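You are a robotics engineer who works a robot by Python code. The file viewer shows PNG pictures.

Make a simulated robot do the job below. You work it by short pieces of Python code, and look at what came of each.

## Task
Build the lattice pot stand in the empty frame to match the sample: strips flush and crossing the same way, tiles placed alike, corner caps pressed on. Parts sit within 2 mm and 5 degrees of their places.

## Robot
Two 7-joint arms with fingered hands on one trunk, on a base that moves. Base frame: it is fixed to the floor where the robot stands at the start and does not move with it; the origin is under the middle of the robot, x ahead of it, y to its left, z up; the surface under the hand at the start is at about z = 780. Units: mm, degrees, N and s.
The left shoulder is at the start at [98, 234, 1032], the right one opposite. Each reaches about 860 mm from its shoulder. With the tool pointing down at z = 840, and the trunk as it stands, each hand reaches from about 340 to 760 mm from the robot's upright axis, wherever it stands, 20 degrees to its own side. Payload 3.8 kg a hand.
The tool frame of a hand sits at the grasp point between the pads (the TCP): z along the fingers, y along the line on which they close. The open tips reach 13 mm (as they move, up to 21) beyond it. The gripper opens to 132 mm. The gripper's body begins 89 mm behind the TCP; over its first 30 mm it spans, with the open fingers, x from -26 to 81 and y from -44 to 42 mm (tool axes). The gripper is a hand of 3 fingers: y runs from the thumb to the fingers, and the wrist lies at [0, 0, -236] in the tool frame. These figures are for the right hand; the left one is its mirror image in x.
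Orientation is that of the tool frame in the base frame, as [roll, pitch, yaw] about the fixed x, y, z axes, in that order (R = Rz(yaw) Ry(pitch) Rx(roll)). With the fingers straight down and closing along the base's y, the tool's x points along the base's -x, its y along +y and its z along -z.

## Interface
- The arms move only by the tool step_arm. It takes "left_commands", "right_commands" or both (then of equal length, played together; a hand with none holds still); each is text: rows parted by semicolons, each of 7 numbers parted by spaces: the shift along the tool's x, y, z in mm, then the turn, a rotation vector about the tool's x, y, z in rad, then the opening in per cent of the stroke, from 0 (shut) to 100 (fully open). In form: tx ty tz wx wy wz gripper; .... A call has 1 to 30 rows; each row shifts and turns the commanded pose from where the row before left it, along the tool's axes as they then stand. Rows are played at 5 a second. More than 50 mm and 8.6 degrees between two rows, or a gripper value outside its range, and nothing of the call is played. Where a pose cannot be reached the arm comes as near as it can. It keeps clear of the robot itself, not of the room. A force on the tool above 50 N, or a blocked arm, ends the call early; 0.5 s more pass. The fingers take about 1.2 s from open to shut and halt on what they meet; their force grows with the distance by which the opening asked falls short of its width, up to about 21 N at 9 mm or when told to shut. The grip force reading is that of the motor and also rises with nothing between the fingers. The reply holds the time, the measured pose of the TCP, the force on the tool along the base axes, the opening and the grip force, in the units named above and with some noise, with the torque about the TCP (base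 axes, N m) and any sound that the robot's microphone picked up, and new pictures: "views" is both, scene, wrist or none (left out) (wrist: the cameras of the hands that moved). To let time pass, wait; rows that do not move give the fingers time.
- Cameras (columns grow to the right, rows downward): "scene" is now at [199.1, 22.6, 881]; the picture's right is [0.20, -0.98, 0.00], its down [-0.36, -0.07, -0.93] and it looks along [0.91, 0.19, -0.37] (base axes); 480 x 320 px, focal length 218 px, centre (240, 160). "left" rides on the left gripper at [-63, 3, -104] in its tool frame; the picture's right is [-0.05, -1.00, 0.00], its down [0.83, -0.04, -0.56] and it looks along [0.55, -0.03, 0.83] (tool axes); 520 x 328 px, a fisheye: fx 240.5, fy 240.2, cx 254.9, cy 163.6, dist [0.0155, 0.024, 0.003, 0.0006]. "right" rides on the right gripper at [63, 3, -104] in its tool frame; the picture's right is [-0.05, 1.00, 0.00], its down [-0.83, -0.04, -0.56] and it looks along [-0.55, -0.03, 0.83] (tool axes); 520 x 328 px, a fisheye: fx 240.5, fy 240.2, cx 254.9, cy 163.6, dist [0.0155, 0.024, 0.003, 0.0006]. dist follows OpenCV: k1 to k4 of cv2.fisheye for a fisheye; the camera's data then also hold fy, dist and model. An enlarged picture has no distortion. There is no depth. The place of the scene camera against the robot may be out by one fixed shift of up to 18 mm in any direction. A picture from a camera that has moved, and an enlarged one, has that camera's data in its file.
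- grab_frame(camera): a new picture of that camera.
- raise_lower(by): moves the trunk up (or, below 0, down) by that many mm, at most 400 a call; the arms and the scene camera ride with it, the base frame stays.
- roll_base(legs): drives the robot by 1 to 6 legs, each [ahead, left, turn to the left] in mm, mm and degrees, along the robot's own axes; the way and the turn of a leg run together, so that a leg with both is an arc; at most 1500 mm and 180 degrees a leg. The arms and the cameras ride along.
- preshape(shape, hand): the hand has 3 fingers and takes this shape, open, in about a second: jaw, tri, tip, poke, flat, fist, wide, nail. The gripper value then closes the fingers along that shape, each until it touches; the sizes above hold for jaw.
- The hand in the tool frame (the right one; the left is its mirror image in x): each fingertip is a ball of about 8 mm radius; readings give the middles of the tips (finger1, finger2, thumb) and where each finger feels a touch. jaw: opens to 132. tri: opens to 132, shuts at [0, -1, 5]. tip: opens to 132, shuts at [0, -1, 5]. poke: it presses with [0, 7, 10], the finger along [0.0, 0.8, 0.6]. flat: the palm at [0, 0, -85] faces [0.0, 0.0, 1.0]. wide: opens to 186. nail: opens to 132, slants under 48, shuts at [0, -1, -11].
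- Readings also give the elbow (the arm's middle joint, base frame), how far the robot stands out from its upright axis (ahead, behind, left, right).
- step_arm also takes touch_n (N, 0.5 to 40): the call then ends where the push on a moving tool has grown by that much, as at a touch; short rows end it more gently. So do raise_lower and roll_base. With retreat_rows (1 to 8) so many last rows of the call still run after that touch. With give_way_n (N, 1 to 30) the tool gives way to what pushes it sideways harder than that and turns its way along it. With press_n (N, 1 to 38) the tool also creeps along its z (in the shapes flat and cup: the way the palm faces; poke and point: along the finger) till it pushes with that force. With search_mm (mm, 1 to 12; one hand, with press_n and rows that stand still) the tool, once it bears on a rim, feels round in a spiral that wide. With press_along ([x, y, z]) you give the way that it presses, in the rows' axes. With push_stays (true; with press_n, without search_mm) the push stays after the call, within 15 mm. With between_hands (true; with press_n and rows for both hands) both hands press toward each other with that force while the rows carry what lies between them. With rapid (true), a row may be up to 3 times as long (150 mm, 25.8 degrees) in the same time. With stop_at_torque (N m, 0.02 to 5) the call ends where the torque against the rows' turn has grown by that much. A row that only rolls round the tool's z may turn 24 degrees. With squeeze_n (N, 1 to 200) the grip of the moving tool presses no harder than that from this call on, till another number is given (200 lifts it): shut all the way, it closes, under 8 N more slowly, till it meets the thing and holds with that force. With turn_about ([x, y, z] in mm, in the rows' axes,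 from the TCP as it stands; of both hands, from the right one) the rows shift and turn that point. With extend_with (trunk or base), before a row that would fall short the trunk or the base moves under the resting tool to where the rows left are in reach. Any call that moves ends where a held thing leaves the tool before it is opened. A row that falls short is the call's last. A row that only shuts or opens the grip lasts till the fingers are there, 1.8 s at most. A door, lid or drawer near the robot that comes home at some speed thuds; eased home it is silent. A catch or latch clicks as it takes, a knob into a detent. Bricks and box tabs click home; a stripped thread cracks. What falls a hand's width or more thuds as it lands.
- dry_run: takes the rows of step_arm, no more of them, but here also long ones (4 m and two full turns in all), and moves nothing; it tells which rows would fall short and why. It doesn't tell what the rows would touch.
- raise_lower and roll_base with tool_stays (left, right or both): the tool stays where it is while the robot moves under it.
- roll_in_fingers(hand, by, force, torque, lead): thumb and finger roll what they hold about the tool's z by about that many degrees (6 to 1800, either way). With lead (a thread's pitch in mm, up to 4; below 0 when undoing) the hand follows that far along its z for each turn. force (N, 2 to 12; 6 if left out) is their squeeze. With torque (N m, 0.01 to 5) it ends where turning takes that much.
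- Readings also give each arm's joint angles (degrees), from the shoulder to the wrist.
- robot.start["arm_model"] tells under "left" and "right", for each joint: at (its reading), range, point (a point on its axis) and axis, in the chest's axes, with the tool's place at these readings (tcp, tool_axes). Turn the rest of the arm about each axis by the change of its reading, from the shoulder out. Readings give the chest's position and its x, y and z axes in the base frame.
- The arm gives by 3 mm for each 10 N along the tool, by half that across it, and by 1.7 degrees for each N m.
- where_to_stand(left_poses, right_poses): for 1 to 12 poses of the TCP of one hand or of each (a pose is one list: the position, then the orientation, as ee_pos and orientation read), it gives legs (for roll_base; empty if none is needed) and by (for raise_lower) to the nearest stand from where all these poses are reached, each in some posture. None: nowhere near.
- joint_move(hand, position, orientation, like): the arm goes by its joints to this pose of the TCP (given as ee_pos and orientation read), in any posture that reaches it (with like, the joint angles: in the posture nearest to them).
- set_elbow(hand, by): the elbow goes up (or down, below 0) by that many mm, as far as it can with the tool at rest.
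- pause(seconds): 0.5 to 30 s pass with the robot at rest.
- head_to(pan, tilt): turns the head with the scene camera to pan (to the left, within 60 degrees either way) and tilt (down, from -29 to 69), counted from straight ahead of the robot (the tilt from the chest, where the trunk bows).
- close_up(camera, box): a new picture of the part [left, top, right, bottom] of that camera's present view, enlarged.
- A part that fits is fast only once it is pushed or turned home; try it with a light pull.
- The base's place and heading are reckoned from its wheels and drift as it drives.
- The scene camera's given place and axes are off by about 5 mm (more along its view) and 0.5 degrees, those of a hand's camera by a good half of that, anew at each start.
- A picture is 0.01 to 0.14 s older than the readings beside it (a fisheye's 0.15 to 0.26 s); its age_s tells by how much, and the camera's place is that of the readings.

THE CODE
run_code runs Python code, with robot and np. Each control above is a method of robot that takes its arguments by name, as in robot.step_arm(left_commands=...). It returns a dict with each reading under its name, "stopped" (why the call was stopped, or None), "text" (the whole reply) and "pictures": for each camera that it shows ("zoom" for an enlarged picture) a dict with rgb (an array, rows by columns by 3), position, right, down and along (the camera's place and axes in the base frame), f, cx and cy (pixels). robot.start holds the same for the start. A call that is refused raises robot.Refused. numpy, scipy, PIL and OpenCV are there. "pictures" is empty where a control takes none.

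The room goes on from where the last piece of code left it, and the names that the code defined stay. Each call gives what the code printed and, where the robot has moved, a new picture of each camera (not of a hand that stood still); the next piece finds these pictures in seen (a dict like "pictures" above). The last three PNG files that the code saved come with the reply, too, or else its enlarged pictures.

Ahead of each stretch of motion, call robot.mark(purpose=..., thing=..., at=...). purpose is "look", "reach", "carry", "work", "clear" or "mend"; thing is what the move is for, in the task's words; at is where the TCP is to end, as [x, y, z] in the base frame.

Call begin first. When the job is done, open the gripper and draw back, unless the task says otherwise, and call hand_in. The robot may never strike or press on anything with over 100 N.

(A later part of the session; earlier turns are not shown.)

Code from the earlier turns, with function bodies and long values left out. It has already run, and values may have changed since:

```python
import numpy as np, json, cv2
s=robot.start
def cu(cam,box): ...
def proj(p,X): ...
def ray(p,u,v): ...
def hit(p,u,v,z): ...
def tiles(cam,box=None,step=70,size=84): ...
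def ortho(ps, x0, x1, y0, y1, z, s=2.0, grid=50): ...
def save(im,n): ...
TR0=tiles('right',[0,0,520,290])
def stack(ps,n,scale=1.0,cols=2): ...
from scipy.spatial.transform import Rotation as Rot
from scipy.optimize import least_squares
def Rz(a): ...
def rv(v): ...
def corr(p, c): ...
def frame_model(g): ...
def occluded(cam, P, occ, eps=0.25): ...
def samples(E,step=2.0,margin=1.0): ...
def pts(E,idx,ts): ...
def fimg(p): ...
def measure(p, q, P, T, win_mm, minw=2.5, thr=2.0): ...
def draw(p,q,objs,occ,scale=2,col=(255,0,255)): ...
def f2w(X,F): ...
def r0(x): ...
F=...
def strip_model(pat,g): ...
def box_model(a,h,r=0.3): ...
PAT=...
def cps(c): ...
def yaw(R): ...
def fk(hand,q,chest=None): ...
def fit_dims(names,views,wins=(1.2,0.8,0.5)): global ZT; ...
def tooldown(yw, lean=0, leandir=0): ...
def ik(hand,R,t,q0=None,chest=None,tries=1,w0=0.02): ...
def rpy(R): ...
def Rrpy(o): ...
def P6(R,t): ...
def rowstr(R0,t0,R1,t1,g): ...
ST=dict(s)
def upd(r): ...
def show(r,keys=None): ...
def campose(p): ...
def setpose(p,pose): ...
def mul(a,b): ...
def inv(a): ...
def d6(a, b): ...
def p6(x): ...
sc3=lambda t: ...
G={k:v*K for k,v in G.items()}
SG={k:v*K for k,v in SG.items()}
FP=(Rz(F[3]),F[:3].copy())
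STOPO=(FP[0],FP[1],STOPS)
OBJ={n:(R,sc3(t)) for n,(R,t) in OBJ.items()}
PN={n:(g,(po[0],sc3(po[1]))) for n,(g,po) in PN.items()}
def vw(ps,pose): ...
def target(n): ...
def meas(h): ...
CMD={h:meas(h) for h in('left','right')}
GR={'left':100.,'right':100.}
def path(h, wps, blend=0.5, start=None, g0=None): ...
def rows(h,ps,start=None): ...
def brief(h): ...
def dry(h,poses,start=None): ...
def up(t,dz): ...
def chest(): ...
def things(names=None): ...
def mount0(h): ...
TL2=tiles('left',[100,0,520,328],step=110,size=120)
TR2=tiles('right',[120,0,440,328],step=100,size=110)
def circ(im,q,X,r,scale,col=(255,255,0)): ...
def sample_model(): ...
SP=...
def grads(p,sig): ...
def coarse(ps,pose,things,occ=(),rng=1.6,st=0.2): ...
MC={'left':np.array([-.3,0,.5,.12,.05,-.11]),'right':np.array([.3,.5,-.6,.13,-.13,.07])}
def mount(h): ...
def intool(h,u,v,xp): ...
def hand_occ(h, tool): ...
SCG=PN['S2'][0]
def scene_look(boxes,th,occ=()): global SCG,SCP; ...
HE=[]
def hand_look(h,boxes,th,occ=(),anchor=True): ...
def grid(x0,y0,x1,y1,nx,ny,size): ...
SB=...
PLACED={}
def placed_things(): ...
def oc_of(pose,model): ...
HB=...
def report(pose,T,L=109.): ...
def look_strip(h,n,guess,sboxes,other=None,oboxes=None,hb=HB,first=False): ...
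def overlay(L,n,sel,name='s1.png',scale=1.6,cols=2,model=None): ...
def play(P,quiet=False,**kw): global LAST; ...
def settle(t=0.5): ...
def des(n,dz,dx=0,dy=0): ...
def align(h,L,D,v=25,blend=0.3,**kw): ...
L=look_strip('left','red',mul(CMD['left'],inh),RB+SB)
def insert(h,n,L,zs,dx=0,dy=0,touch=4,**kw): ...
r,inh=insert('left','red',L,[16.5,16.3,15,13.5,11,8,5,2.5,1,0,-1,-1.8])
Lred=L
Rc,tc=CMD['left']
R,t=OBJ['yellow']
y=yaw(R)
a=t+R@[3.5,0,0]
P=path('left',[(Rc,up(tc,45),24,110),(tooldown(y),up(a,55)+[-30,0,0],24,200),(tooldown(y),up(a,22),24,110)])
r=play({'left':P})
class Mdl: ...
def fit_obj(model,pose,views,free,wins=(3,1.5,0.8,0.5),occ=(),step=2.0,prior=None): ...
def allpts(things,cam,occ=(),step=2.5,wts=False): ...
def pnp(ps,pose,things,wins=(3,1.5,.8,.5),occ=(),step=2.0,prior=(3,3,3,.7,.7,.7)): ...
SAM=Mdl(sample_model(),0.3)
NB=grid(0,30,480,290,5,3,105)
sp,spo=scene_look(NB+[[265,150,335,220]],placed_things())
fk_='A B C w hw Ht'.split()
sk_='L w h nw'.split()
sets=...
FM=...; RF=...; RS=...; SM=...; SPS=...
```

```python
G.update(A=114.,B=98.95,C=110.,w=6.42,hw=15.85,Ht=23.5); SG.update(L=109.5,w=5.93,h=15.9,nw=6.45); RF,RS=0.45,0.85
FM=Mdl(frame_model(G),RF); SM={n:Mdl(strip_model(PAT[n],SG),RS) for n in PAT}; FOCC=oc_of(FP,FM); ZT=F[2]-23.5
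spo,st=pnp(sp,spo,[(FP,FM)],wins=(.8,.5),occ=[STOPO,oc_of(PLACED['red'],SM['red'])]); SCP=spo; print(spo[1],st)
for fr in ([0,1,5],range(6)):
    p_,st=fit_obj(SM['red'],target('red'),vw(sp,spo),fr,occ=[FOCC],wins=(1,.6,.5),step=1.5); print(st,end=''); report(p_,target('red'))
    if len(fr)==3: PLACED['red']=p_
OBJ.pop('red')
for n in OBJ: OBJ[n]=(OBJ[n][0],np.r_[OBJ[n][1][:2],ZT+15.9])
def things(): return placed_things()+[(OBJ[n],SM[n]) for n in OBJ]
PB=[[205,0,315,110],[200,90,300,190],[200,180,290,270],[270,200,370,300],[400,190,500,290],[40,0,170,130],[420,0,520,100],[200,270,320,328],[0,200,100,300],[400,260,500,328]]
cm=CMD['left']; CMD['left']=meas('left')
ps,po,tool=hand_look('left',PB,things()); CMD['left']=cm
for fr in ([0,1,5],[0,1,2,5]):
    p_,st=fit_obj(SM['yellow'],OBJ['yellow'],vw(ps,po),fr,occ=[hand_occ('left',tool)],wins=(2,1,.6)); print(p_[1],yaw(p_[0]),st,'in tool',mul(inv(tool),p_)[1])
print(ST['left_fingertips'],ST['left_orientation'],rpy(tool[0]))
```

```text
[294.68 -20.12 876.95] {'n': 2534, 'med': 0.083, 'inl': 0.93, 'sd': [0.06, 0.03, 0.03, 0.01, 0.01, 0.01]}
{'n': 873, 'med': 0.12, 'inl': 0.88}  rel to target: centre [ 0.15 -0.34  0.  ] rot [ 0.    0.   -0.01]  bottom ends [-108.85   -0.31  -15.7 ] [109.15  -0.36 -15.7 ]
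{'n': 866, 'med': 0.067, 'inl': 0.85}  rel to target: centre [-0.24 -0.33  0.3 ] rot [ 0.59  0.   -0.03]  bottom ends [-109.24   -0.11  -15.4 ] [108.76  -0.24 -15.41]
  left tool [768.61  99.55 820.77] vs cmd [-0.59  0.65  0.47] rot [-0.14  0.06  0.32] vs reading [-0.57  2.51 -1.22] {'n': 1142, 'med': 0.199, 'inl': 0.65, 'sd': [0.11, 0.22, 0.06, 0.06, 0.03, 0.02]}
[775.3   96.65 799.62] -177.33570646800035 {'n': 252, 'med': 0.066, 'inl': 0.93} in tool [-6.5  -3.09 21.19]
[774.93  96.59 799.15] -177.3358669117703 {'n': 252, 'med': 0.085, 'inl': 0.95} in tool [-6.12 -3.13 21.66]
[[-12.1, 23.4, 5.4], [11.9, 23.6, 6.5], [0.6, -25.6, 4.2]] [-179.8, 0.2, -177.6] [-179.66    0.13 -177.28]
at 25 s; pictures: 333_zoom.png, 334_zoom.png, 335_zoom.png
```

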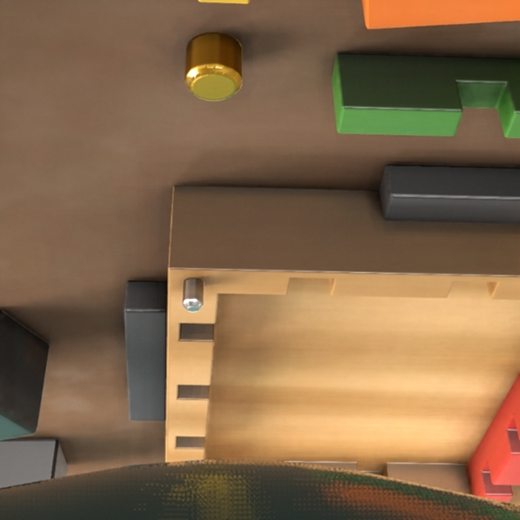

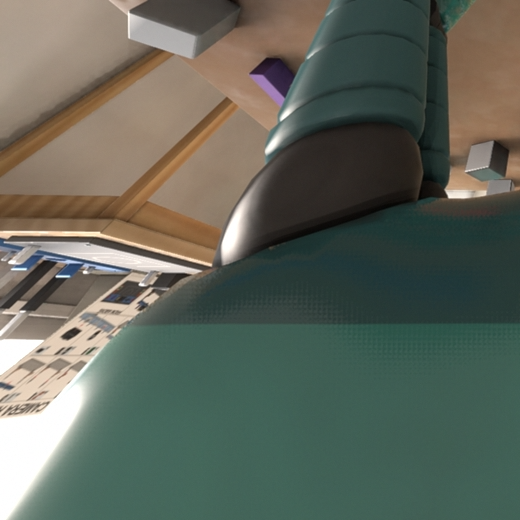

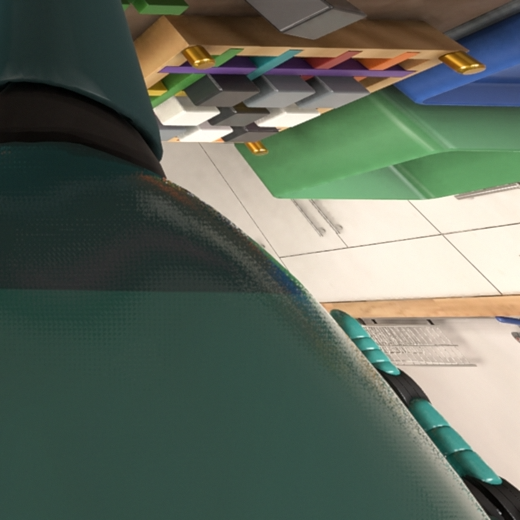

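```python
CMD['left']=(rv([-.11,-.09,.30])@CMD['left'][0],CMD['left'][1])
def to_cmd(h,tool):
    # re-anchor the position; returns map from wanted tool pose to command pose
    CMD[h]=(CMD[h][0],tool[1].copy()); dR=tool[0].T@CMD[h][0]
    return lambda T:(T[0]@dR,T[1])
def align(h,L,D,v=25,blend=0.3,**kw):
    f=to_cmd(h,L['tool']); inh=mul(inv(L['tool']),L['pose']); T=f(mul(D,inv(inh)))
    r=play({h:path(h,[(T[0],T[1],None,v,20)],blend=blend)},**kw); return r,inh
def insert(h,n,L,zs,dx=0,dy=0,touch=4,T=None,**kw):
    f=to_cmd(h,L['tool']); inh=mul(inv(L['tool']),L['pose']); z0=ST[h+'_ee_pos'][2]; T=target(n) if T is None else T; rel0=mul(inv(T),L['pose'])[1][2]
    ps=[(*f(mul(mul(T,(np.eye(3),np.array([dx,dy,z]))),inv(inh))),GR[h]) for z in zs]
    r=play({h:ps},touch_n=touch,**kw); print('  height over flush by readings ~',round(rel0+ST[h+'_ee_pos'][2]-z0,1)); return r,inh
def grip_pose(obj,flip,shift,dz=0.3):
    # tool x along +u (flip: -u); tool at u=shift, dz over the top
    return tooldown(yaw(obj[0])+(180 if flip else 0)),obj[1]+obj[0]@[shift,0,dz]
def grasp(h,tool,T,name,sq=16,g0=None,v=45,lo=6,hi=15):
    f=to_cmd(h,tool); Tc=f(T)
    robot.mark(purpose='reach',thing=name,at=[float(x) for x in T[1]])
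    P=path(h,[(Tc[0],up(Tc[1],min(12,CMD[h][1][2]-Tc[1][2]-2)),g0,70),(Tc[0],Tc[1],g0,v)],blend=0.3)
    g=P[-1][2]; P+=[(*Tc,g*.6),(*Tc,g*.25),(*Tc,0),(*Tc,0)]
    r=play({h:P},squeeze_n=sq); print('  tips',ST[h+'_fingertips'],'touch',r.get(h+'_touch'))
    assert lo<ST[h+'_grip_width']<hi and not r['stopped']
def inh_guess(obj,T,roll=7.5):
    i=mul(inv(T),obj); return rv([roll,0,0])@i[0],i[1]+[0,1.1,-0.7]
print(np.degrees(Rot.from_matrix(inh[0]@mul(inv((tooldown(180),np.zeros(3))),(np.eye(3),np.zeros(3)))[0].T).as_rotvec()))
OBJ['yellow']=(p_[0],p_[1]+[.15,0,.2]); T=grip_pose(OBJ['yellow'],False,3.5)
grasp('left',tool,T,'yellow strip')
inh=inh_guess(OBJ['yellow'],T); H=mul(des('yellow',20.5),inv(inh))
robot.mark(purpose='carry',thing='yellow strip',at=[float(v) for v in H[1]])
P=path('left',[(T[0],up(T[1],50)+[-12,0,0],0,90),(H[0],up(H[1],22),0,180),(H[0],H[1],0,50)])
r=play({'left':P}); settle(); OBJ.pop('yellow')
```

```text
[ 7.17 -0.59 -0.21]
  NOTE ['left_mean force: [-0.06, -0.11, -0.09]', 'right_mean force: [-0.29, -0.08, -0.13]']
  left: t=27.8 pos [774.1  94.6 800. ] (meas-cmd [ 2.52 -1.82  0.35], rot [ 0.28 -0.23  0.02]) yaw -177.4 F [-0.3, -1.3, -0.6] T [0.01, 0.0, 0.04] grip 10.5 16.2N q [111.3, 29.6, -73.9, 40.1, -92.4, 87.2, -53.0]
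  tips [[-12.3, 11.1, 4.2], [12.1, 11.3, 5.5], [-0.6, -13.0, 2.9]] touch [[-12.5, 5.3, 5.3], [11.6, 5.0, 5.8], [-0.2, -6.9, 5.5]]
  left: t=32.1 pos [472.9 -17.6 828.8] (meas-cmd [ 2.15 -1.04  1.62], rot [ 0.09  0.2  -0.12]) yaw 92.5 F [0.3, -0.4, 0.0] T [-0.03, 0.0, 0.03] grip 10.1 16.1N q [113.0, 36.5, -76.2, 120.5, -98.0, 90.7, -68.7]
at 33 s; pictures: scene, left
```

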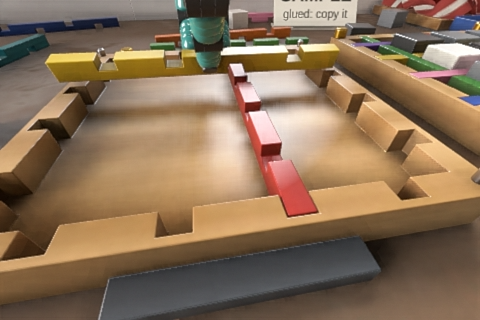

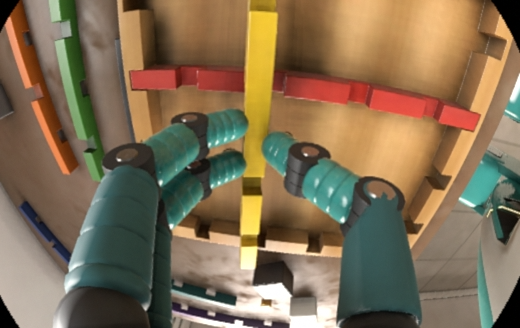

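```python
def sboxes_for(pose,xs=(-100,-50,0,50,100),size=None):
    q=setpose(s['pictures']['scene'],SCP); out=[]
    for x in xs:
        X=pose[0]@[x,0,-10]+pose[1]; u=proj(q,X); d=(X-SCP[1])@q['along']; w=float(np.clip(218*65/d,80,150)); hh=w*2/3
        x0=np.clip(u[0]-w/2,0,480-w); y0=np.clip(u[1]-hh/2,0,320-hh)
        if -30<u[0]<510 and -20<u[1]<340: out.append([x0,y0,x0+w,y0+hh])
    return out
def look_strip(h,n,inh,other=None,oboxes=None,hb=HB,first=False,xs=(-100,-50,0,50,100),T=None):
    guess=mul(CMD[h],inh); tool0=CMD[h]; oc=[oc_of(guess,SM[n])]
    ps,po,tool=hand_look(h,hb,placed_things(),oc); ho=hand_occ(h,tool); g=mul(tool,inh)
    sp,spo=scene_look(sboxes_for(g,xs)+SB,placed_things(),[oc_of(g,SM[n]),ho])
    Vs={'hand':vw(ps,po),'scene':vw(sp,spo)}
    if other:
        op,opo,_=hand_look(other,oboxes,placed_things()+[(SP,SAM)],oc+[ho]); Vs['other']=vw(op,opo)
    occ=[oc_of(*x) for x in placed_things()]+[ho]; V=sum(Vs.values(),[])
    pose,st=fit_obj(SM[n],g,V,range(6),occ=occ,wins=(3,2,1.2,.8,.5) if first else (1.2,.8,.5),step=1.5); i_=mul(inv(tool),pose)
    print('  strip',st,'in tool',i_[1],'change',d6(inh,i_)); rel=report(pose,target(n))
    for k,v in Vs.items():
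        if k=='other': continue
        p2,st=fit_obj(SM[n],pose,v,range(6),occ=occ,wins=(.6,),step=1.5,prior=(.3,.3,.3,.3,.2,.2)); print('   only',k,st,end=''); report(p2,target(n))
    return dict(pose=pose,tool=tool,V=Vs,occ=occ,inh=i_)
L=look_strip('left','yellow',inh,'right',[[230,170,330,250],[290,170,390,250],[230,230,330,310],[290,230,390,310],[190,60,300,170],[290,60,400,170]],first=True)
overlay(L,'yellow',[('hand',0),('hand',2),('scene',0),('scene',4)],name='s1.png',scale=1.4)
```

```text
left tool [474.02 -13.89 828.  ] vs cmd [3.27 2.67 0.83] rot [ 0.22 -0.53 -0.34] vs reading [ 0.62  5.15 -1.69] {'n': 893, 'med': 0.231, 'inl': 0.61, 'sd': [0.25, 0.15, 0.06, 0.05, 0.06, 0.04]}
  scene [294.81 -20.17 878.  ] {'n': 1679, 'med': 0.076, 'inl': 0.9}
  right tool [ 531.79 -277.26  929.99] vs cmd [ 1.79 -2.26 -0.01] rot [ 0.05  0.19 -0.01] vs reading [ 1.68 -4.84  0.21] {'n': 2111, 'med': 0.115, 'inl': 0.81, 'sd': [0.22, 0.11, 0.09, 0.02, 0.04, 0.02]}
  strip {'n': 2133, 'med': 0.117, 'inl': 0.89} in tool [-2.    2.59  0.41] change [  1.5   -1.58  -0.61 -10.26  -0.34   0.34]
  rel to target: centre [ 4.01 -4.96 20.74] rot [-10.8   -0.5   -0.01]  bottom ends [-104.85   -7.96    4.36] [113.14  -7.84   6.27]
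   only hand {'n': 84, 'med': 0.134, 'inl': 0.83}  rel to target: centre [ 4.08 -4.87 20.85] rot [-10.77  -0.44   0.2 ]  bottom ends [-104.8    -8.26    4.63] [113.2   -7.35   6.22]
   only scene {'n': 1170, 'med': 0.101, 'inl': 0.92}  rel to target: centre [ 3.98 -4.97 20.75] rot [-10.38  -0.51   0.02]  bottom ends [-104.87   -7.93    4.34] [113.12  -7.68   6.27]
at 33 s; pictures: s1.png
```

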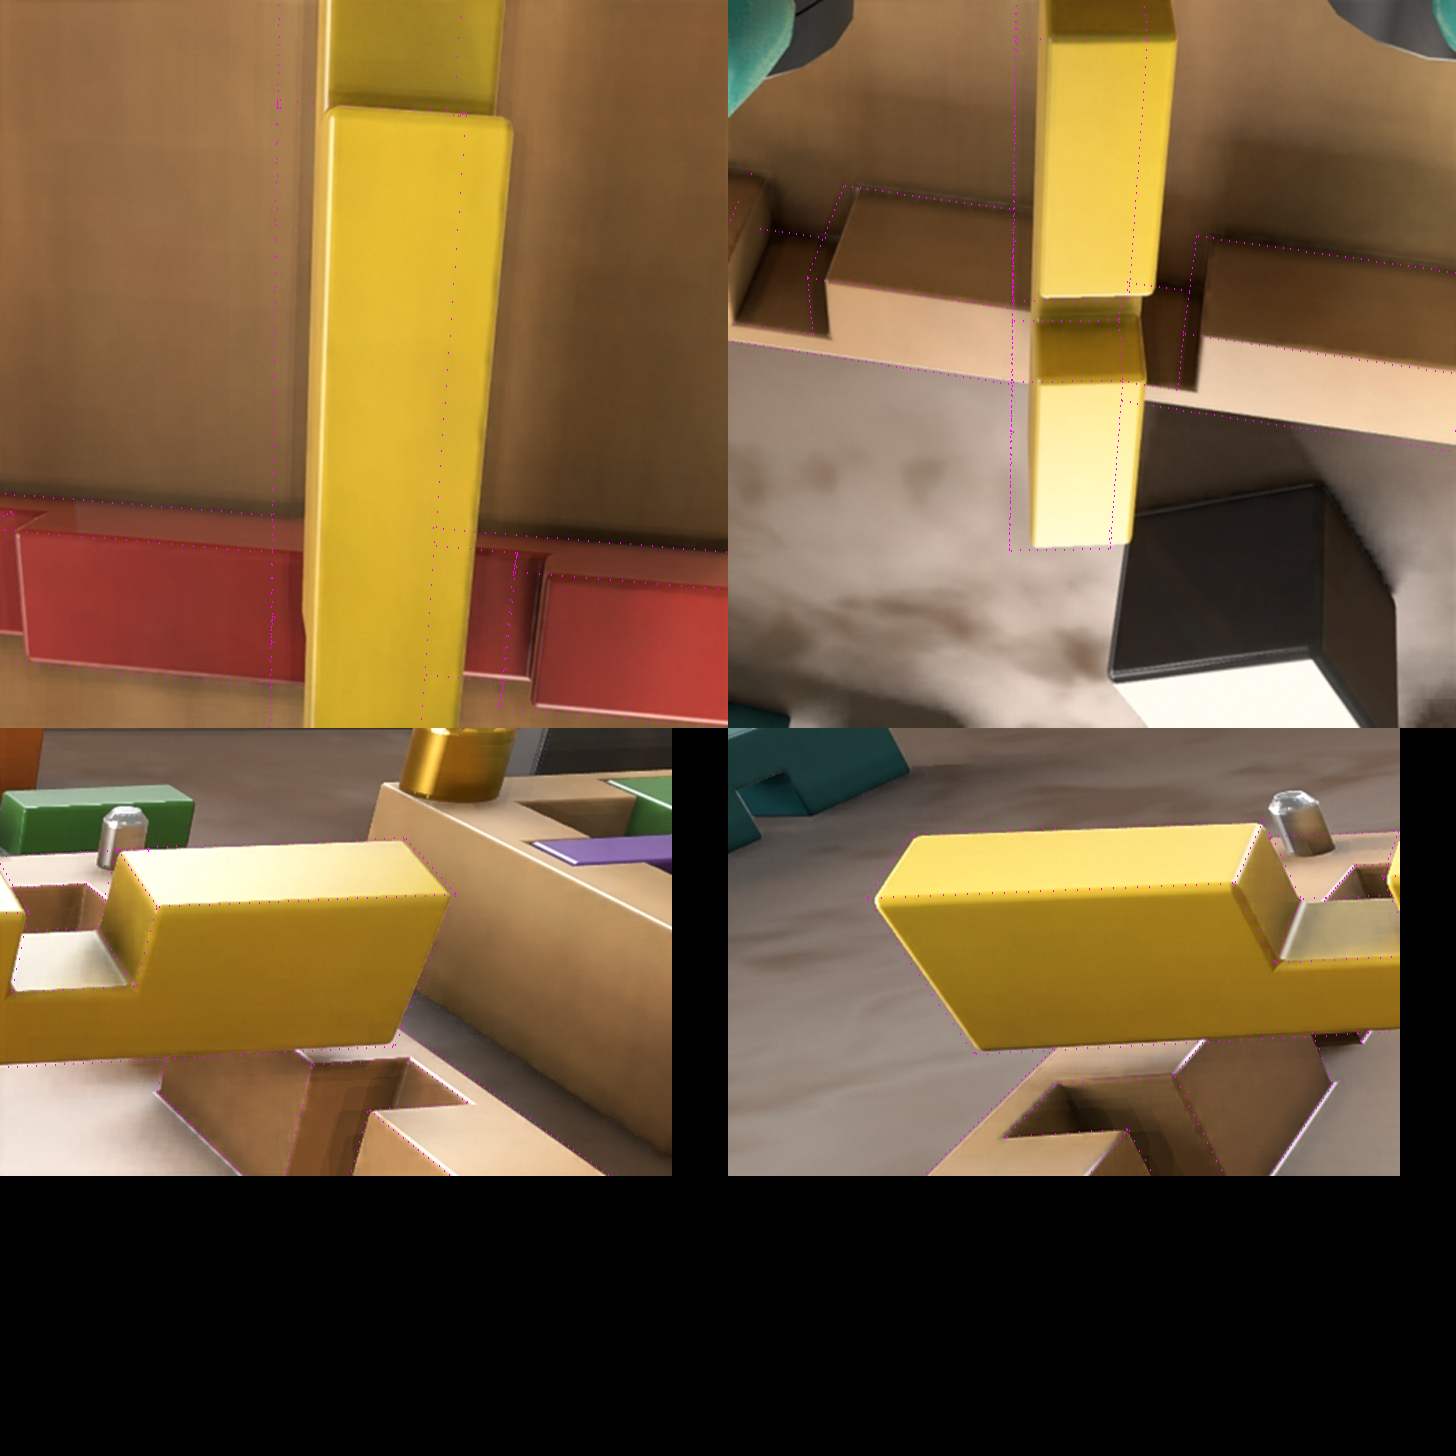

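```python
def score_grid(D,Gd,sig=2.5,cap=25):
    S=np.zeros(len(Gd))
    for p,uv,n,J,w in D:
        U=(uv[None]+np.einsum('nij,gj->gni',J,Gd)-.5).astype(np.float32); gx,gy=grads(p,sig)
        X=cv2.remap(gx,U[...,0],U[...,1],cv2.INTER_NEAREST); Y=cv2.remap(gy,U[...,0],U[...,1],cv2.INTER_NEAREST)
        S+=(np.minimum(np.linalg.norm(X*n[None,:,0,None]+Y*n[None,:,1,None],axis=2),cap)*w).sum(1)
    return S
def lin(views,P,T,W,moves):
    D=[]
    for p,q in views:
        uv=proj(q,P); h,w=p['rgb'].shape[:2]
        k=((P-q['position'])@q['along']>10)&(uv[:,0]>10)&(uv[:,0]<w-10)&(uv[:,1]>10)&(uv[:,1]<h-10)
        if k.sum()<5: continue
        t=proj(q,P[k]+T[k]*.2)-uv[k]; t/=np.maximum(np.linalg.norm(t,axis=1),1e-9)[:,None]; n=np.stack([-t[:,1],t[:,0]],1)
        D.append((p,uv[k],n,np.stack([proj(q,P[k]+m(P[k])*.1)-uv[k] for m in moves],-1)*10,W[k]))
    return D
def world_moves(c): return [lambda P,i=i:np.tile(np.eye(3)[i],(len(P),1)) for i in range(3)]+[lambda P:np.cross([0,0,np.radians(1)],P-c)]
def mkgrid(r,st,rz,stz,ry,sty):
    ar=lambda r,s_:np.arange(-round(r/s_),round(r/s_)+1)*s_
    return np.array(np.meshgrid(ar(r,st),ar(r,st),ar(rz,stz),ar(ry,sty),indexing='ij')).reshape(4,-1).T
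def coarse_t(ps,pose,things,occ=(),r=6.,rz=3.,ry=.5):
    P,T,W=allpts(things,pose[1],occ,4.0,True); c=pose[1]
    D=lin(vw(ps,pose),P,T,W,world_moves(c)); Gd=mkgrid(r,.75,rz,1.,ry,.5); x=Gd[score_grid(D,Gd,3.0).argmax()]
    Rr=Rz(-x[3]); return (Rr@pose[0],c-x[:3]),x
def coarse_obj(model,pose,views,occ=(),r=4.,rz=2.,ry=2.,sty=.5):
    D=[]; cache={}
    for p,q in views:
        k=tuple(q['position'].round(2))
        if k not in cache: cache[k]=model.vis(pose,q['position'],occ,3.0)
        v=cache[k]
        if len(v['P']): D+=lin([(p,q)],v['P']@pose[0].T+pose[1],v['T']@pose[0].T,v['w'],world_moves(pose[1]))
    Gd=mkgrid(r,.5 if r<=4 else 1.,rz,1.,ry,sty); x=Gd[score_grid(D,Gd,3.0).argmax()]
    return (Rz(x[3])@pose[0],pose[1]+x[:3]),x
def hand_solve(h,ps,th,occ=(),r=6.):
    g=campose(ps[0]); g0=mul(g,p6(np.r_[0,0,0,MC[h][3:]])); g0=(g0[0],g0[1]+OFF[h](g0))
    oc=[STOPO,hand_occ(h,mul(g0,inv(mount(h))))]+list(occ)
    po,dd=coarse_t(ps,g0,th,oc,r=r)
    po,st=pnp(ps,po,th,occ=oc,wins=(1.5,1.,.7,.5)); tool=mul(po,inv(mount(h)))
    HE.append((h,g,po,ST['robot x, y, heading'],st))
    print(f'  {h} tool {tool[1]} vs cmd {tool[1]-CMD[h][1]} rot {np.degrees(Rot.from_matrix(tool[0]@CMD[h][0].T).as_rotvec())} vs reading {po[1]-g[1]} {d6(g,po)[3:]}',{k:st[k] for k in('n','med','inl')})
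    return ps,po,tool
OFF={'left':lambda g:np.zeros(3),'right':lambda g:np.zeros(3)}
def hand_look(h,boxes,th,occ=(),r=6.): return hand_solve(h,[cu(h,b) for b in boxes],th,occ,r)
def solve_strip(h,n,inh,ps,sp,first,extra=None,model=None,T=None):
    m=SM[n] if model is None else model; T=target(n) if T is None else T
    oc=[oc_of(mul(meas(h),inh),m)]
    ps,po,tool=hand_solve(h,ps,placed_things(),oc); ho=hand_occ(h,tool); g=mul(tool,inh)
    sp,spo=scene_solve(sp,placed_things(),[oc_of(g,m),ho])
    Vs={'hand':vw(ps,po),'scene':vw(sp,spo)}
    if extra: Vs['other']=extra
    occ=[oc_of(*x) for x in placed_things()]+[ho]; V=sum(Vs.values(),[])
    if first: g,x=coarse_obj(m,g,V,occ,r=3,rz=2,ry=1)
    pose,st=fit_obj(m,g,V,range(6),occ=occ,wins=(2.5,2,1.2,.8,.5) if first else (1.2,.8,.5),step=1.5); i_=mul(inv(tool),pose)
    print('  part',st,'in tool',i_[1],'change',d6(inh,i_)); rel=report(pose,T)
    for k,v in Vs.items():
        if k=='other': continue
        p2,st=fit_obj(m,pose,v,range(6),occ=occ,wins=(.6,),step=1.5,prior=(.3,.3,.3,.3,.2,.2)); print('   only',k,st,end=''); report(p2,T)
    return dict(pose=pose,tool=tool,V=Vs,occ=occ,inh=i_)
def scene_solve(ps,th,occ=()):
    global SCP,SCG
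    g=campose(ps[0]); oc=[STOPO]+list(occ); g0=SCP if np.linalg.norm(g[1]-SCG[1])<4 else mul(g,mul(inv(SCG),SCP))
    po,dd=coarse_t(ps,g0,th,oc,r=2.25,rz=3,ry=0)
    po,st=pnp(ps,po,th,occ=oc,wins=(1.5,1.,.7,.5)); SCP,SCG=po,g
    print('  scene',po[1],{k:st[k] for k in('n','med','inl')}); return ps,po
def scene_look(boxes,th,occ=()): return scene_solve([cu('scene',b) for b in boxes],th,occ)
def look_strip(h,n,inh,other=None,oboxes=None,hb=HB,first=False,xs=(-100,-50,0,50,100)):
    g=mul(meas(h),inh); ps=[cu(h,b) for b in hb]; sp=[cu('scene',b) for b in sboxes_for(g,xs)+SB]; extra=None
    if other:
        op,opo,_=hand_look(other,oboxes,placed_things()+[(SP,SAM)],[oc_of(g,SM[n]),hand_occ(h,meas(h))]); extra=vw(op,opo)
    return solve_strip(h,n,inh,ps,sp,first,extra)
HE.pop(-2)
L=solve_strip('left','yellow',(L['inh'][0],np.array([-2.5,0,0.3])),[p for p,q in L['V']['hand']],[p for p,q in L['V']['scene']],True,L['V']['other'])
overlay(L,'yellow',[('hand',0),('hand',2),('scene',0),('scene',4)],name='s1.png',scale=1.4)
```

```text
left tool [476.69 -13.76 828.67] vs cmd [5.94 2.8  1.49] rot [-0.02  0.14 -0.17] vs reading [ 4.67  5.68 -0.67] [ 0.17  0.   -0.06] {'n': 1046, 'med': 0.139, 'inl': 0.76}
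  scene [294.8  -20.15 877.97] {'n': 1612, 'med': 0.069, 'inl': 0.93}
  part {'n': 2397, 'med': 0.116, 'inl': 0.91} in tool [-2.   -0.2   0.71] change [ 0.5   0.21 -0.4  -1.08 -0.17 -0.19]
  rel to target: centre [ 4.02 -4.91 20.72] rot [-11.2   -0.49  -0.01]  bottom ends [-104.84   -8.03    4.39] [113.15  -7.89   6.26]
   only hand {'n': 252, 'med': 0.04, 'inl': 0.95}  rel to target: centre [ 4.08 -4.67 20.99] rot [-12.29  -0.26  -0.03]  bottom ends [-104.85   -8.01    5.15] [113.15  -8.02   6.15]
   only scene {'n': 1188, 'med': 0.102, 'inl': 0.92}  rel to target: centre [ 4.02 -4.97 20.76] rot [-10.37  -0.49  -0.01]  bottom ends [-104.85   -7.87    4.38] [113.15  -7.73   6.25]
at 33 s; pictures: s1.png
```

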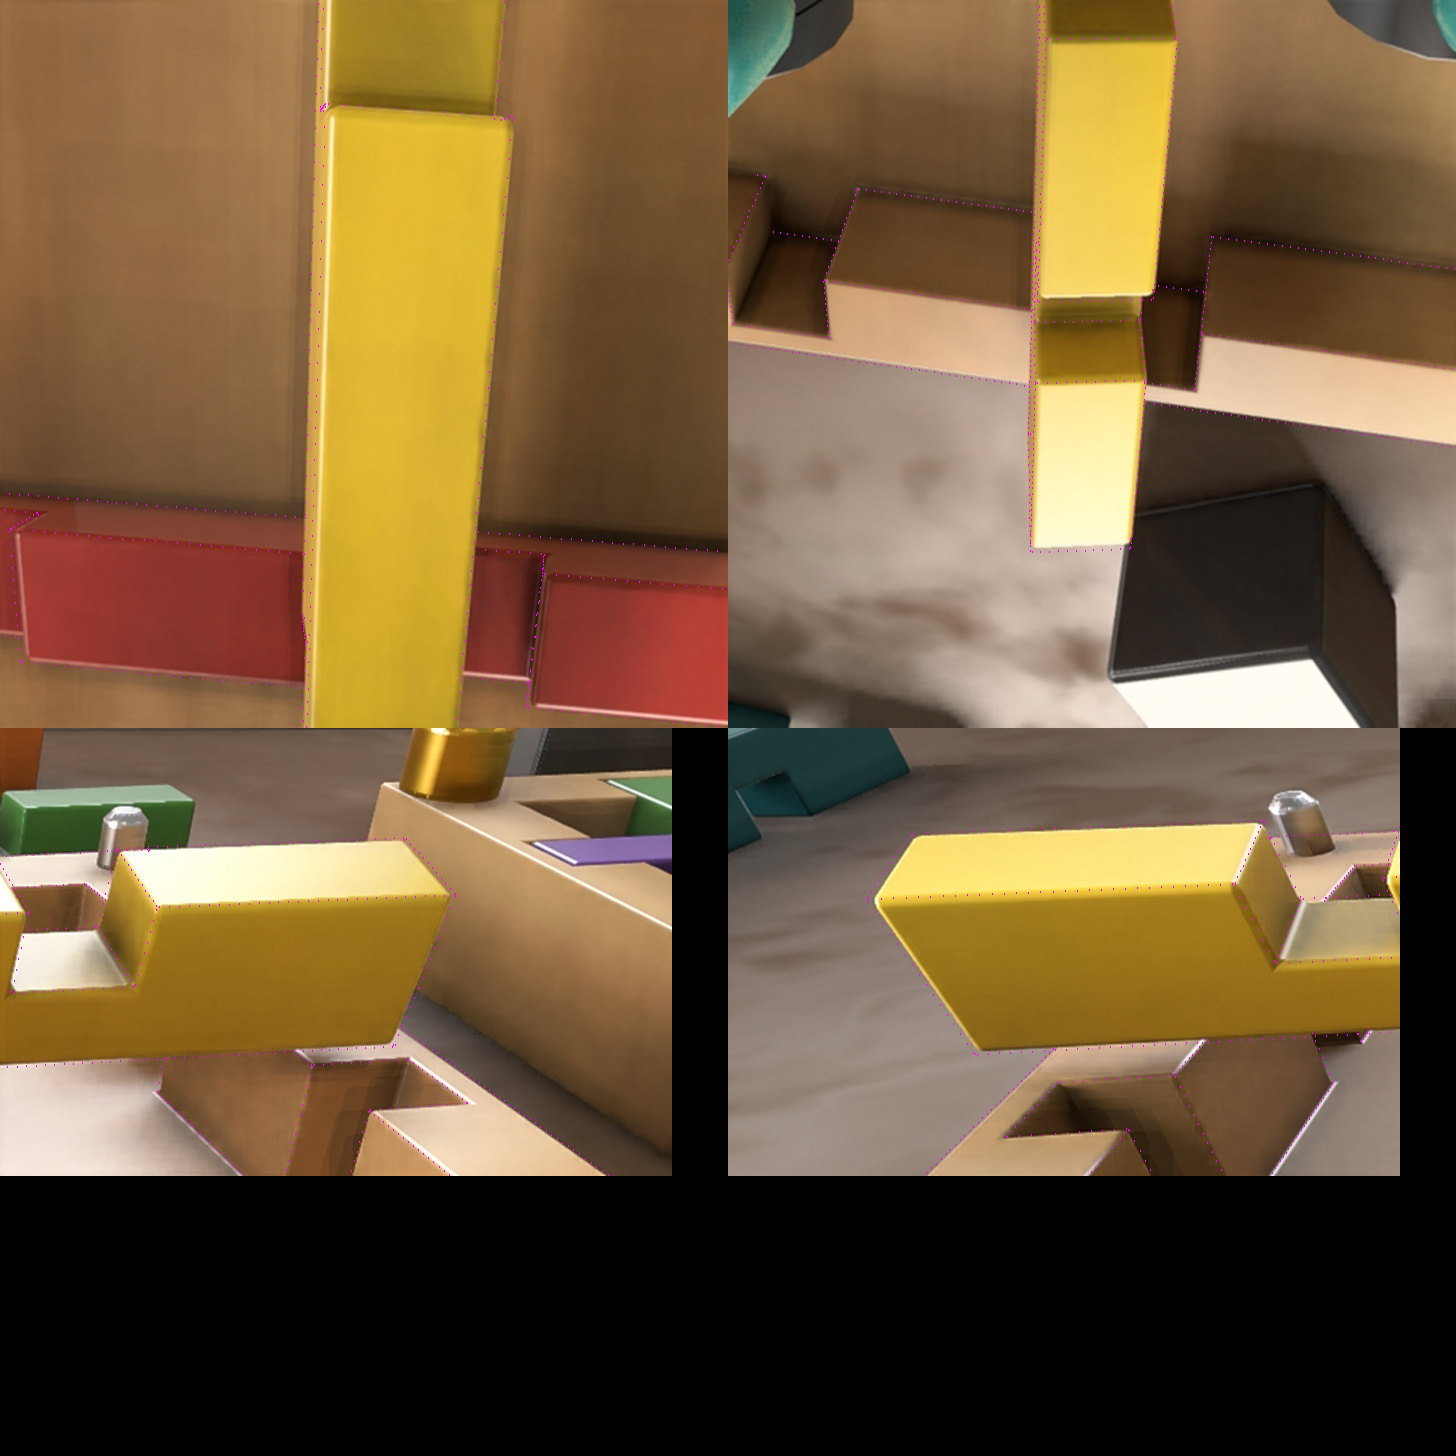

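```python
data=[(h,g,po) for h,g,po,b_,st in HE if st['inl']>.64]+[('left',*PN['L2']),('left',*PN['L1']),('right',*PN['R1'])]
def he_res(x,data):
    r=[]
    for h,g,po in data:
        c=x[:6] if h=='left' else x[6:12]; pr=mul(g,p6(c)); pr=(Rz(x[15])@pr[0],Rz(x[15])@(pr[1]-[450,0,0])+[450,0,0]+x[12:15])
        d=d6(pr,po); r+=list(d[:3]/1.0)+list(d[3:]/.2)
    return np.array(r)
zl=lambda c:(mount0('left')[0]@c[:3])[2]
o=least_squares(lambda x:np.r_[he_res(x,data),x[:2]/2.5,x[2]/6,x[6:8]/2.5,x[8]/6,(zl(x[:6])-4.3)/.7],np.zeros(16)); x=o.x
print(x, mount0('left')[0]@x[:3], mount0('right')[0]@x[6:9]); print(he_res(x,data).reshape(-1,6)*[1,1,1,.2,.2,.2])
MC['left']=x[:6].copy(); MC['right']=x[6:12].copy(); WB=x[12:15].copy()
print(ST['left_fingertips'],ST['left_touch'])
po=campose(L['V']['hand'][0][1]); tool=mul(po,inv(mount('left'))); i_=mul(inv(tool),L['pose']); print('top edges in tool',i_[0]@[0,5.9,0]+i_[1],i_[0]@[0,-5.9,0]+i_[1])
p,q=L['V']['hand'][1]; im=cv2.resize(p['rgb'],None,fx=1.5,fy=1.5)
for f in ST['left_fingertips']: circ(im,q,tool[0]@f+tool[1],8,1.5)
p,q=L['V']['scene'][2]; im2=cv2.resize(p['rgb'],None,fx=1.7,fy=1.7)
for f in ST['left_fingertips']: circ(im2,q,tool[0]@f+tool[1],8,1.7)
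p,q=L['V']['other'][0]; im3=cv2.resize(p['rgb'],None,fx=1.5,fy=1.5)
for f in ST['left_fingertips']: circ(im3,q,tool[0]@f+tool[1],8,1.5)
p,q=L['V']['other'][3]; im4=cv2.resize(p['rgb'],None,fx=1.5,fy=1.5)
for f in ST['left_fingertips']: circ(im4,q,tool[0]@f+tool[1],8,1.5)
stack([im,im2,im3,im4],'s1.png')
```

```text
[-0.59  1.25  5.69  0.12  0.12 -0.1   1.26 -4.33 -1.43  0.22 -0.13  0.02  3.91  0.36  3.1  -0.04] [4.22 0.37 4.04] [4.32 1.49 1.2 ]
[[ 1.34 -0.73  1.03 -0.24 -0.12  0.05]
 [-0.56 -0.28 -0.35  0.06 -0.12  0.1 ]
 [-0.21  0.45 -0.31  0.04 -0.02 -0.  ]
 [ 1.13  0.56 -0.21  0.06 -0.02  0.04]
 [-2.26 -0.05  0.29  0.02  0.46 -0.15]
 [ 0.67 -1.57  0.97  0.03 -0.01  0.03]
 [-0.25  0.98  0.44  0.05 -0.09  0.  ]
 [ 0.37  0.04 -0.94 -0.02 -0.06 -0.04]
 [ 0.13 -0.03 -0.54  0.06 -0.04 -0.01]
 [-0.26  0.42 -0.7  -0.07  0.03 -0.03]]
[[-11.4, 11.3, 5.3], [12.1, 11.3, 5.5], [0.7, -12.2, 2.7]] [[-12.2, 4.8, 5.4], [12.2, 4.9, 4.5], [0.3, -6.7, 4.8]]
top edges in tool [ 1.91 -6.15  4.72] [1.94 5.63 3.94]
at 33 s; pictures: s1.png
```

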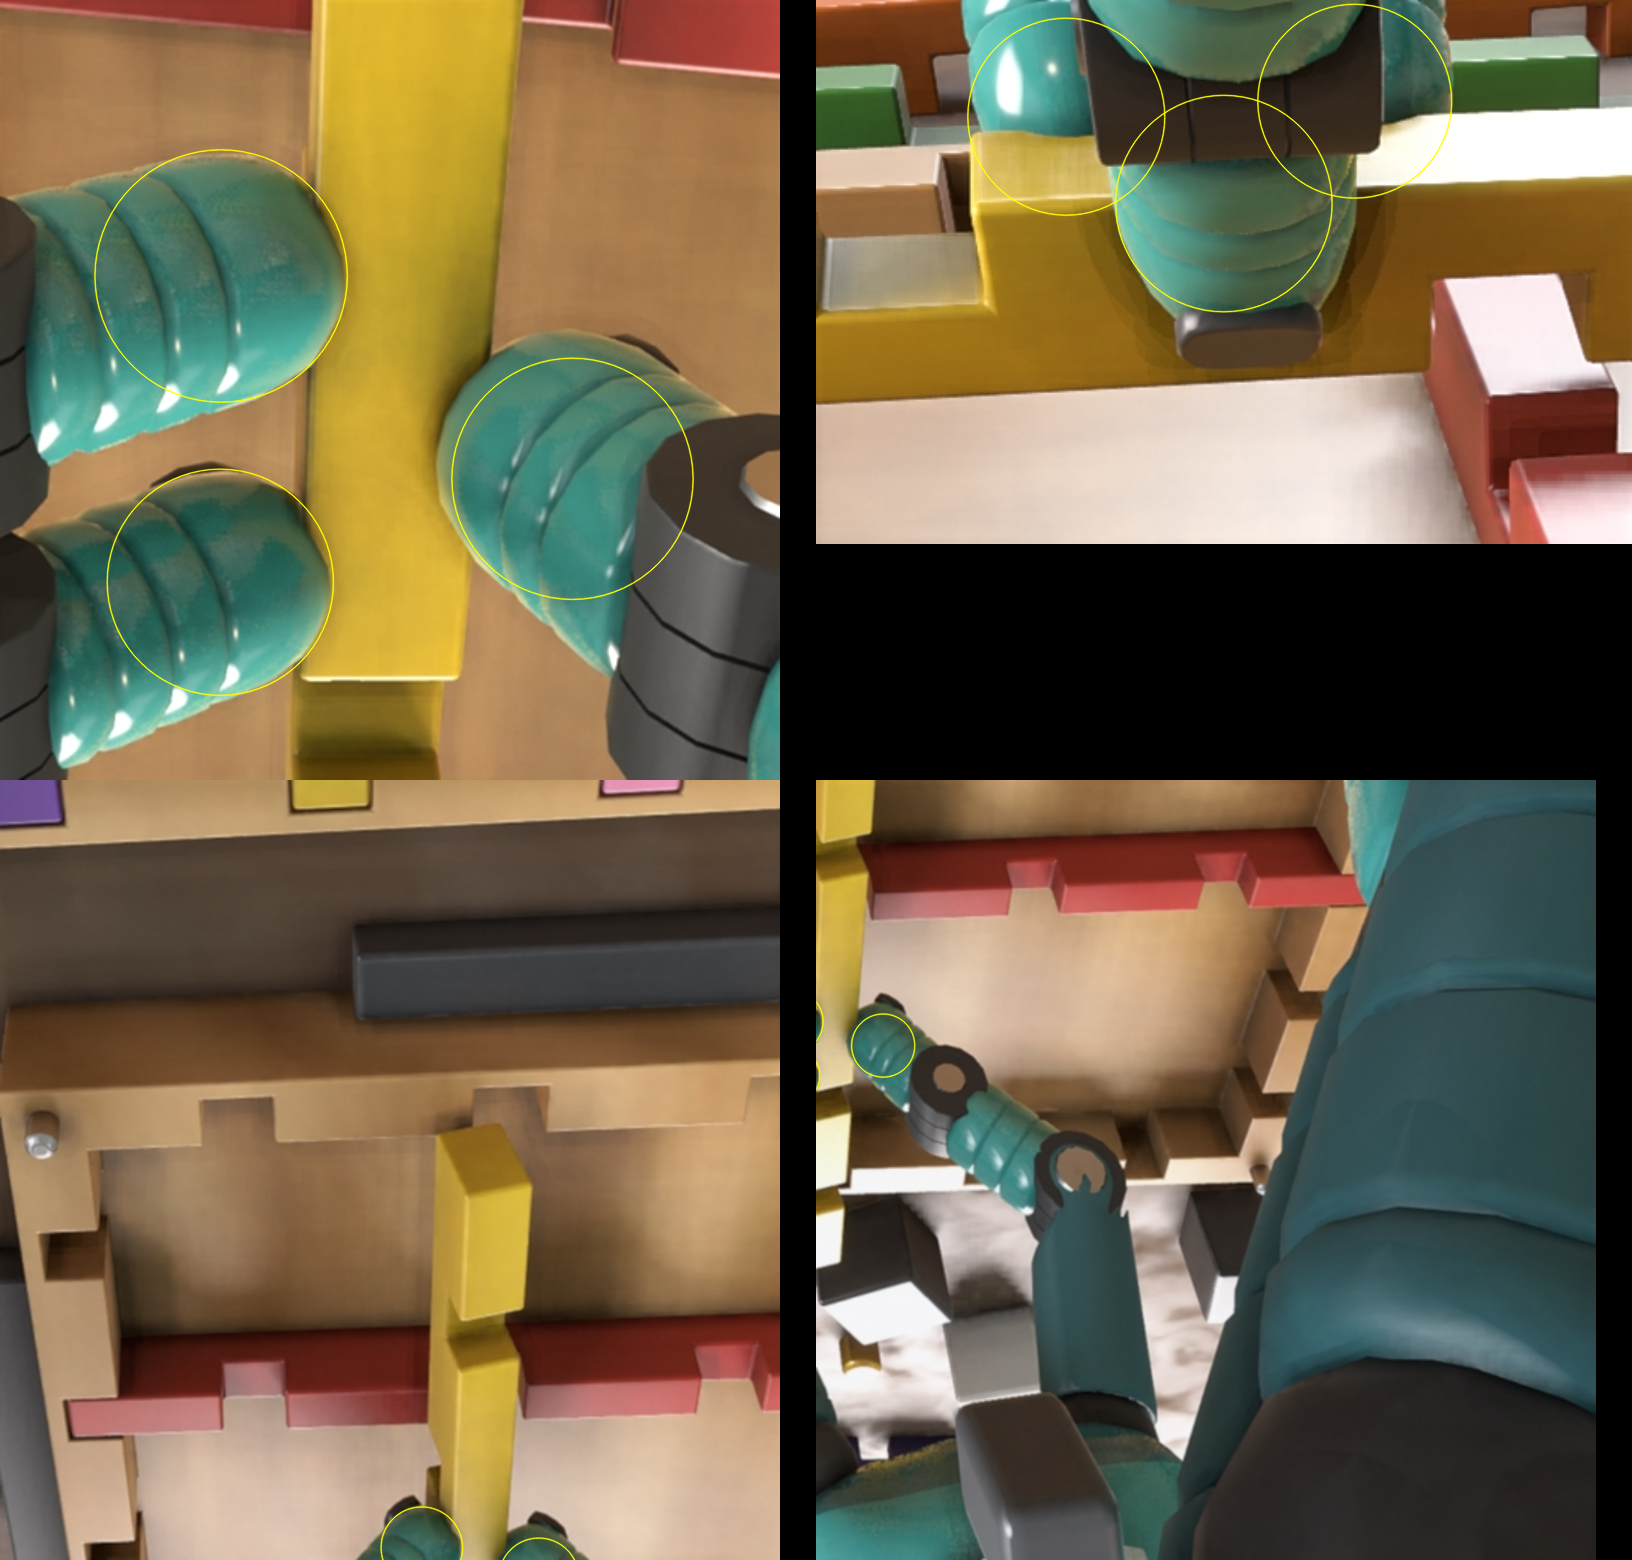

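```python
def meas(h): return Rrpy(ST[h+'_orientation']),np.array(ST[h+'_ee_pos'],float)+WB
OFF={h:(lambda g,h=h: g[0]@MC[h][:3]+WB) for h in('left','right')}
CMD['right']=(CMD['right'][0],mul(PN['R2'][1],inv(mount('right')))[1]*0+meas('right')[1])
L['tool']=tool; L['inh']=i_
robot.mark(purpose='carry',thing='yellow strip',at=[float(v) for v in target('yellow')[1]])
r,inh=align('left',L,des('yellow',18.0,-.15,-.05)); settle()
L=look_strip('left','yellow',inh)
```

```text
left: t=33.9 pos [472.81 -22.24 828.8 ] (meas-cmd [ 0.18 -0.22 -0.74], rot [-0.21 -0.01 -0.08]) yaw 92.6 F [0.6, -0.1, 0.0] T [0.01, 0.03, -0.02] grip 10.1 16.1N q [110.0, 36.9, -73.2, 113.5, -88.9, 89.1, -77.0]
  left tool [472.09 -22.57 829.51] vs cmd [-0.54 -0.56 -0.03] rot [-0.25 -0.05 -0.21] vs reading [ 3.7   4.81 -1.6 ] [ 0.21  0.04 -0.11] {'n': 1336, 'med': 0.123, 'inl': 0.79}
  scene [294.8  -20.17 877.98] {'n': 1998, 'med': 0.064, 'inl': 0.93}
  part {'n': 1572, 'med': 0.082, 'inl': 0.94} in tool [ 2.09 -0.45  4.41] change [ 0.16  0.19 -0.07 -0.55  0.05 -0.03]
  rel to target: centre [-0.54  0.7  17.89] rot [-0.65  0.25 -0.04]  bottom ends [-109.6     0.61    2.67] [108.39   0.44   1.71]
   only hand {'n': 334, 'med': 0.069, 'inl': 0.95}  rel to target: centre [-0.64  0.73 18.17] rot [-1.5   0.4  -0.03]  bottom ends [-109.74    0.38    3.23] [108.25   0.26   1.72]
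   only scene {'n': 1235, 'med': 0.077, 'inl': 0.94}  rel to target: centre [-0.54  0.61 17.87] rot [-0.45  0.25 -0.06]  bottom ends [-109.61    0.6     2.65] [108.39   0.37   1.69]
at 34 s; pictures: scene, left, 387_zoom.png, 388_zoom.png, 389_zoom.png
```

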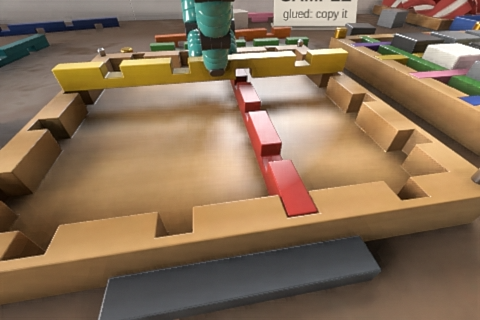

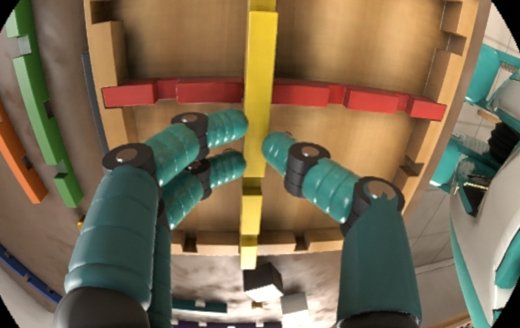

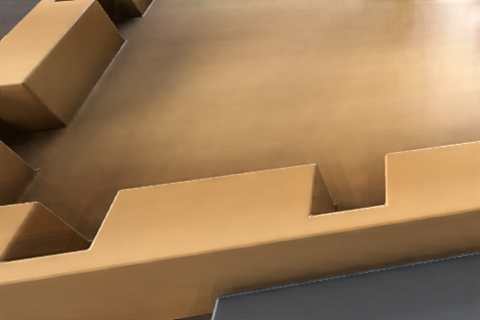

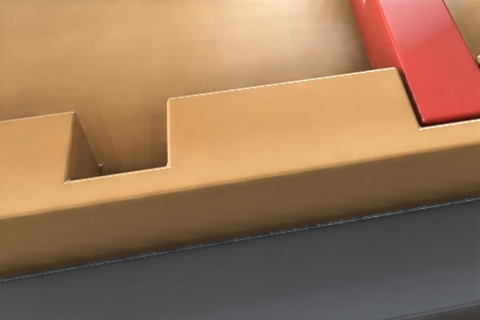

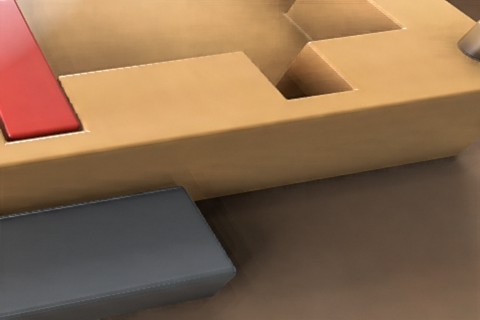

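```python
r,inh=insert('left','yellow',L,[17.6,17.2,15.5,14,12,10,8.5,7.5,6.5,5.5,4.5],-.15,-.05,touch=4); settle()
L=look_strip('left','yellow',inh)
overlay(L,'yellow',[('scene',0),('scene',1),('scene',2),('scene',4)],name='s1.png',scale=1.0)
```

```text
NOTE ["stopped in row 7 (left hand): the force on the tool changed by as much as was asked; the commanded pose now lies on the row's line, as far along as the tool got"]
  STOPPED stopped in row 7 (left hand): the force on the tool changed by as much as was asked; the commanded pose now lies on the row's line, as far along as the tool got
  left: t=36.4 pos [473.81 -22.94 821.8 ] (meas-cmd [ 0.93 -0.77  5.69], rot [-0.16 -0.06 -0.32]) yaw 92.4 F [-1.1, 0.5, 0.5] T [-0.02, 0.0, 0.0] grip 3.1 16.0N q [109.3, 36.7, -73.7, 112.5, -89.1, 89.0, -78.0]
  height over flush by readings ~ 10.8
  left tool [473.92 -22.26 822.78] vs cmd [0.11 0.68 0.99] rot [0.21 0.23 0.18] vs reading [ 3.57  3.53 -0.76] [ 0.08  0.23 -0.2 ] {'n': 1263, 'med': 0.153, 'inl': 0.79}
  scene [294.79 -20.26 878.  ] {'n': 1895, 'med': 0.082, 'inl': 0.84}
  part {'n': 774, 'med': 0.186, 'inl': 0.65} in tool [2.13 0.23 4.34] change [ 0.04 -0.68  0.02  3.99 -0.04  0.28]
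  rel to target: centre [-0.22 -1.75 11.22] rot [ 4.19 -0.35  0.35]  bottom ends [-109.12   -1.25   -5.14] [108.87   0.03  -3.74]
   only hand {'n': 189, 'med': 0.066, 'inl': 0.8}  rel to target: centre [-0.47 -1.42  8.87] rot [ 2.99 -1.68  0.14]  bottom ends [-108.97   -0.79  -10.01] [108.94  -0.42  -3.6 ]
   only scene {'n': 602, 'med': 0.223, 'inl': 0.61}  rel to target: centre [-0.29 -2.04 11.13] rot [ 4.13 -0.33  0.24]  bottom ends [-109.2    -1.34   -5.17] [108.79  -0.47  -3.89]
at 37 s; pictures: scene, left, s1.png
```

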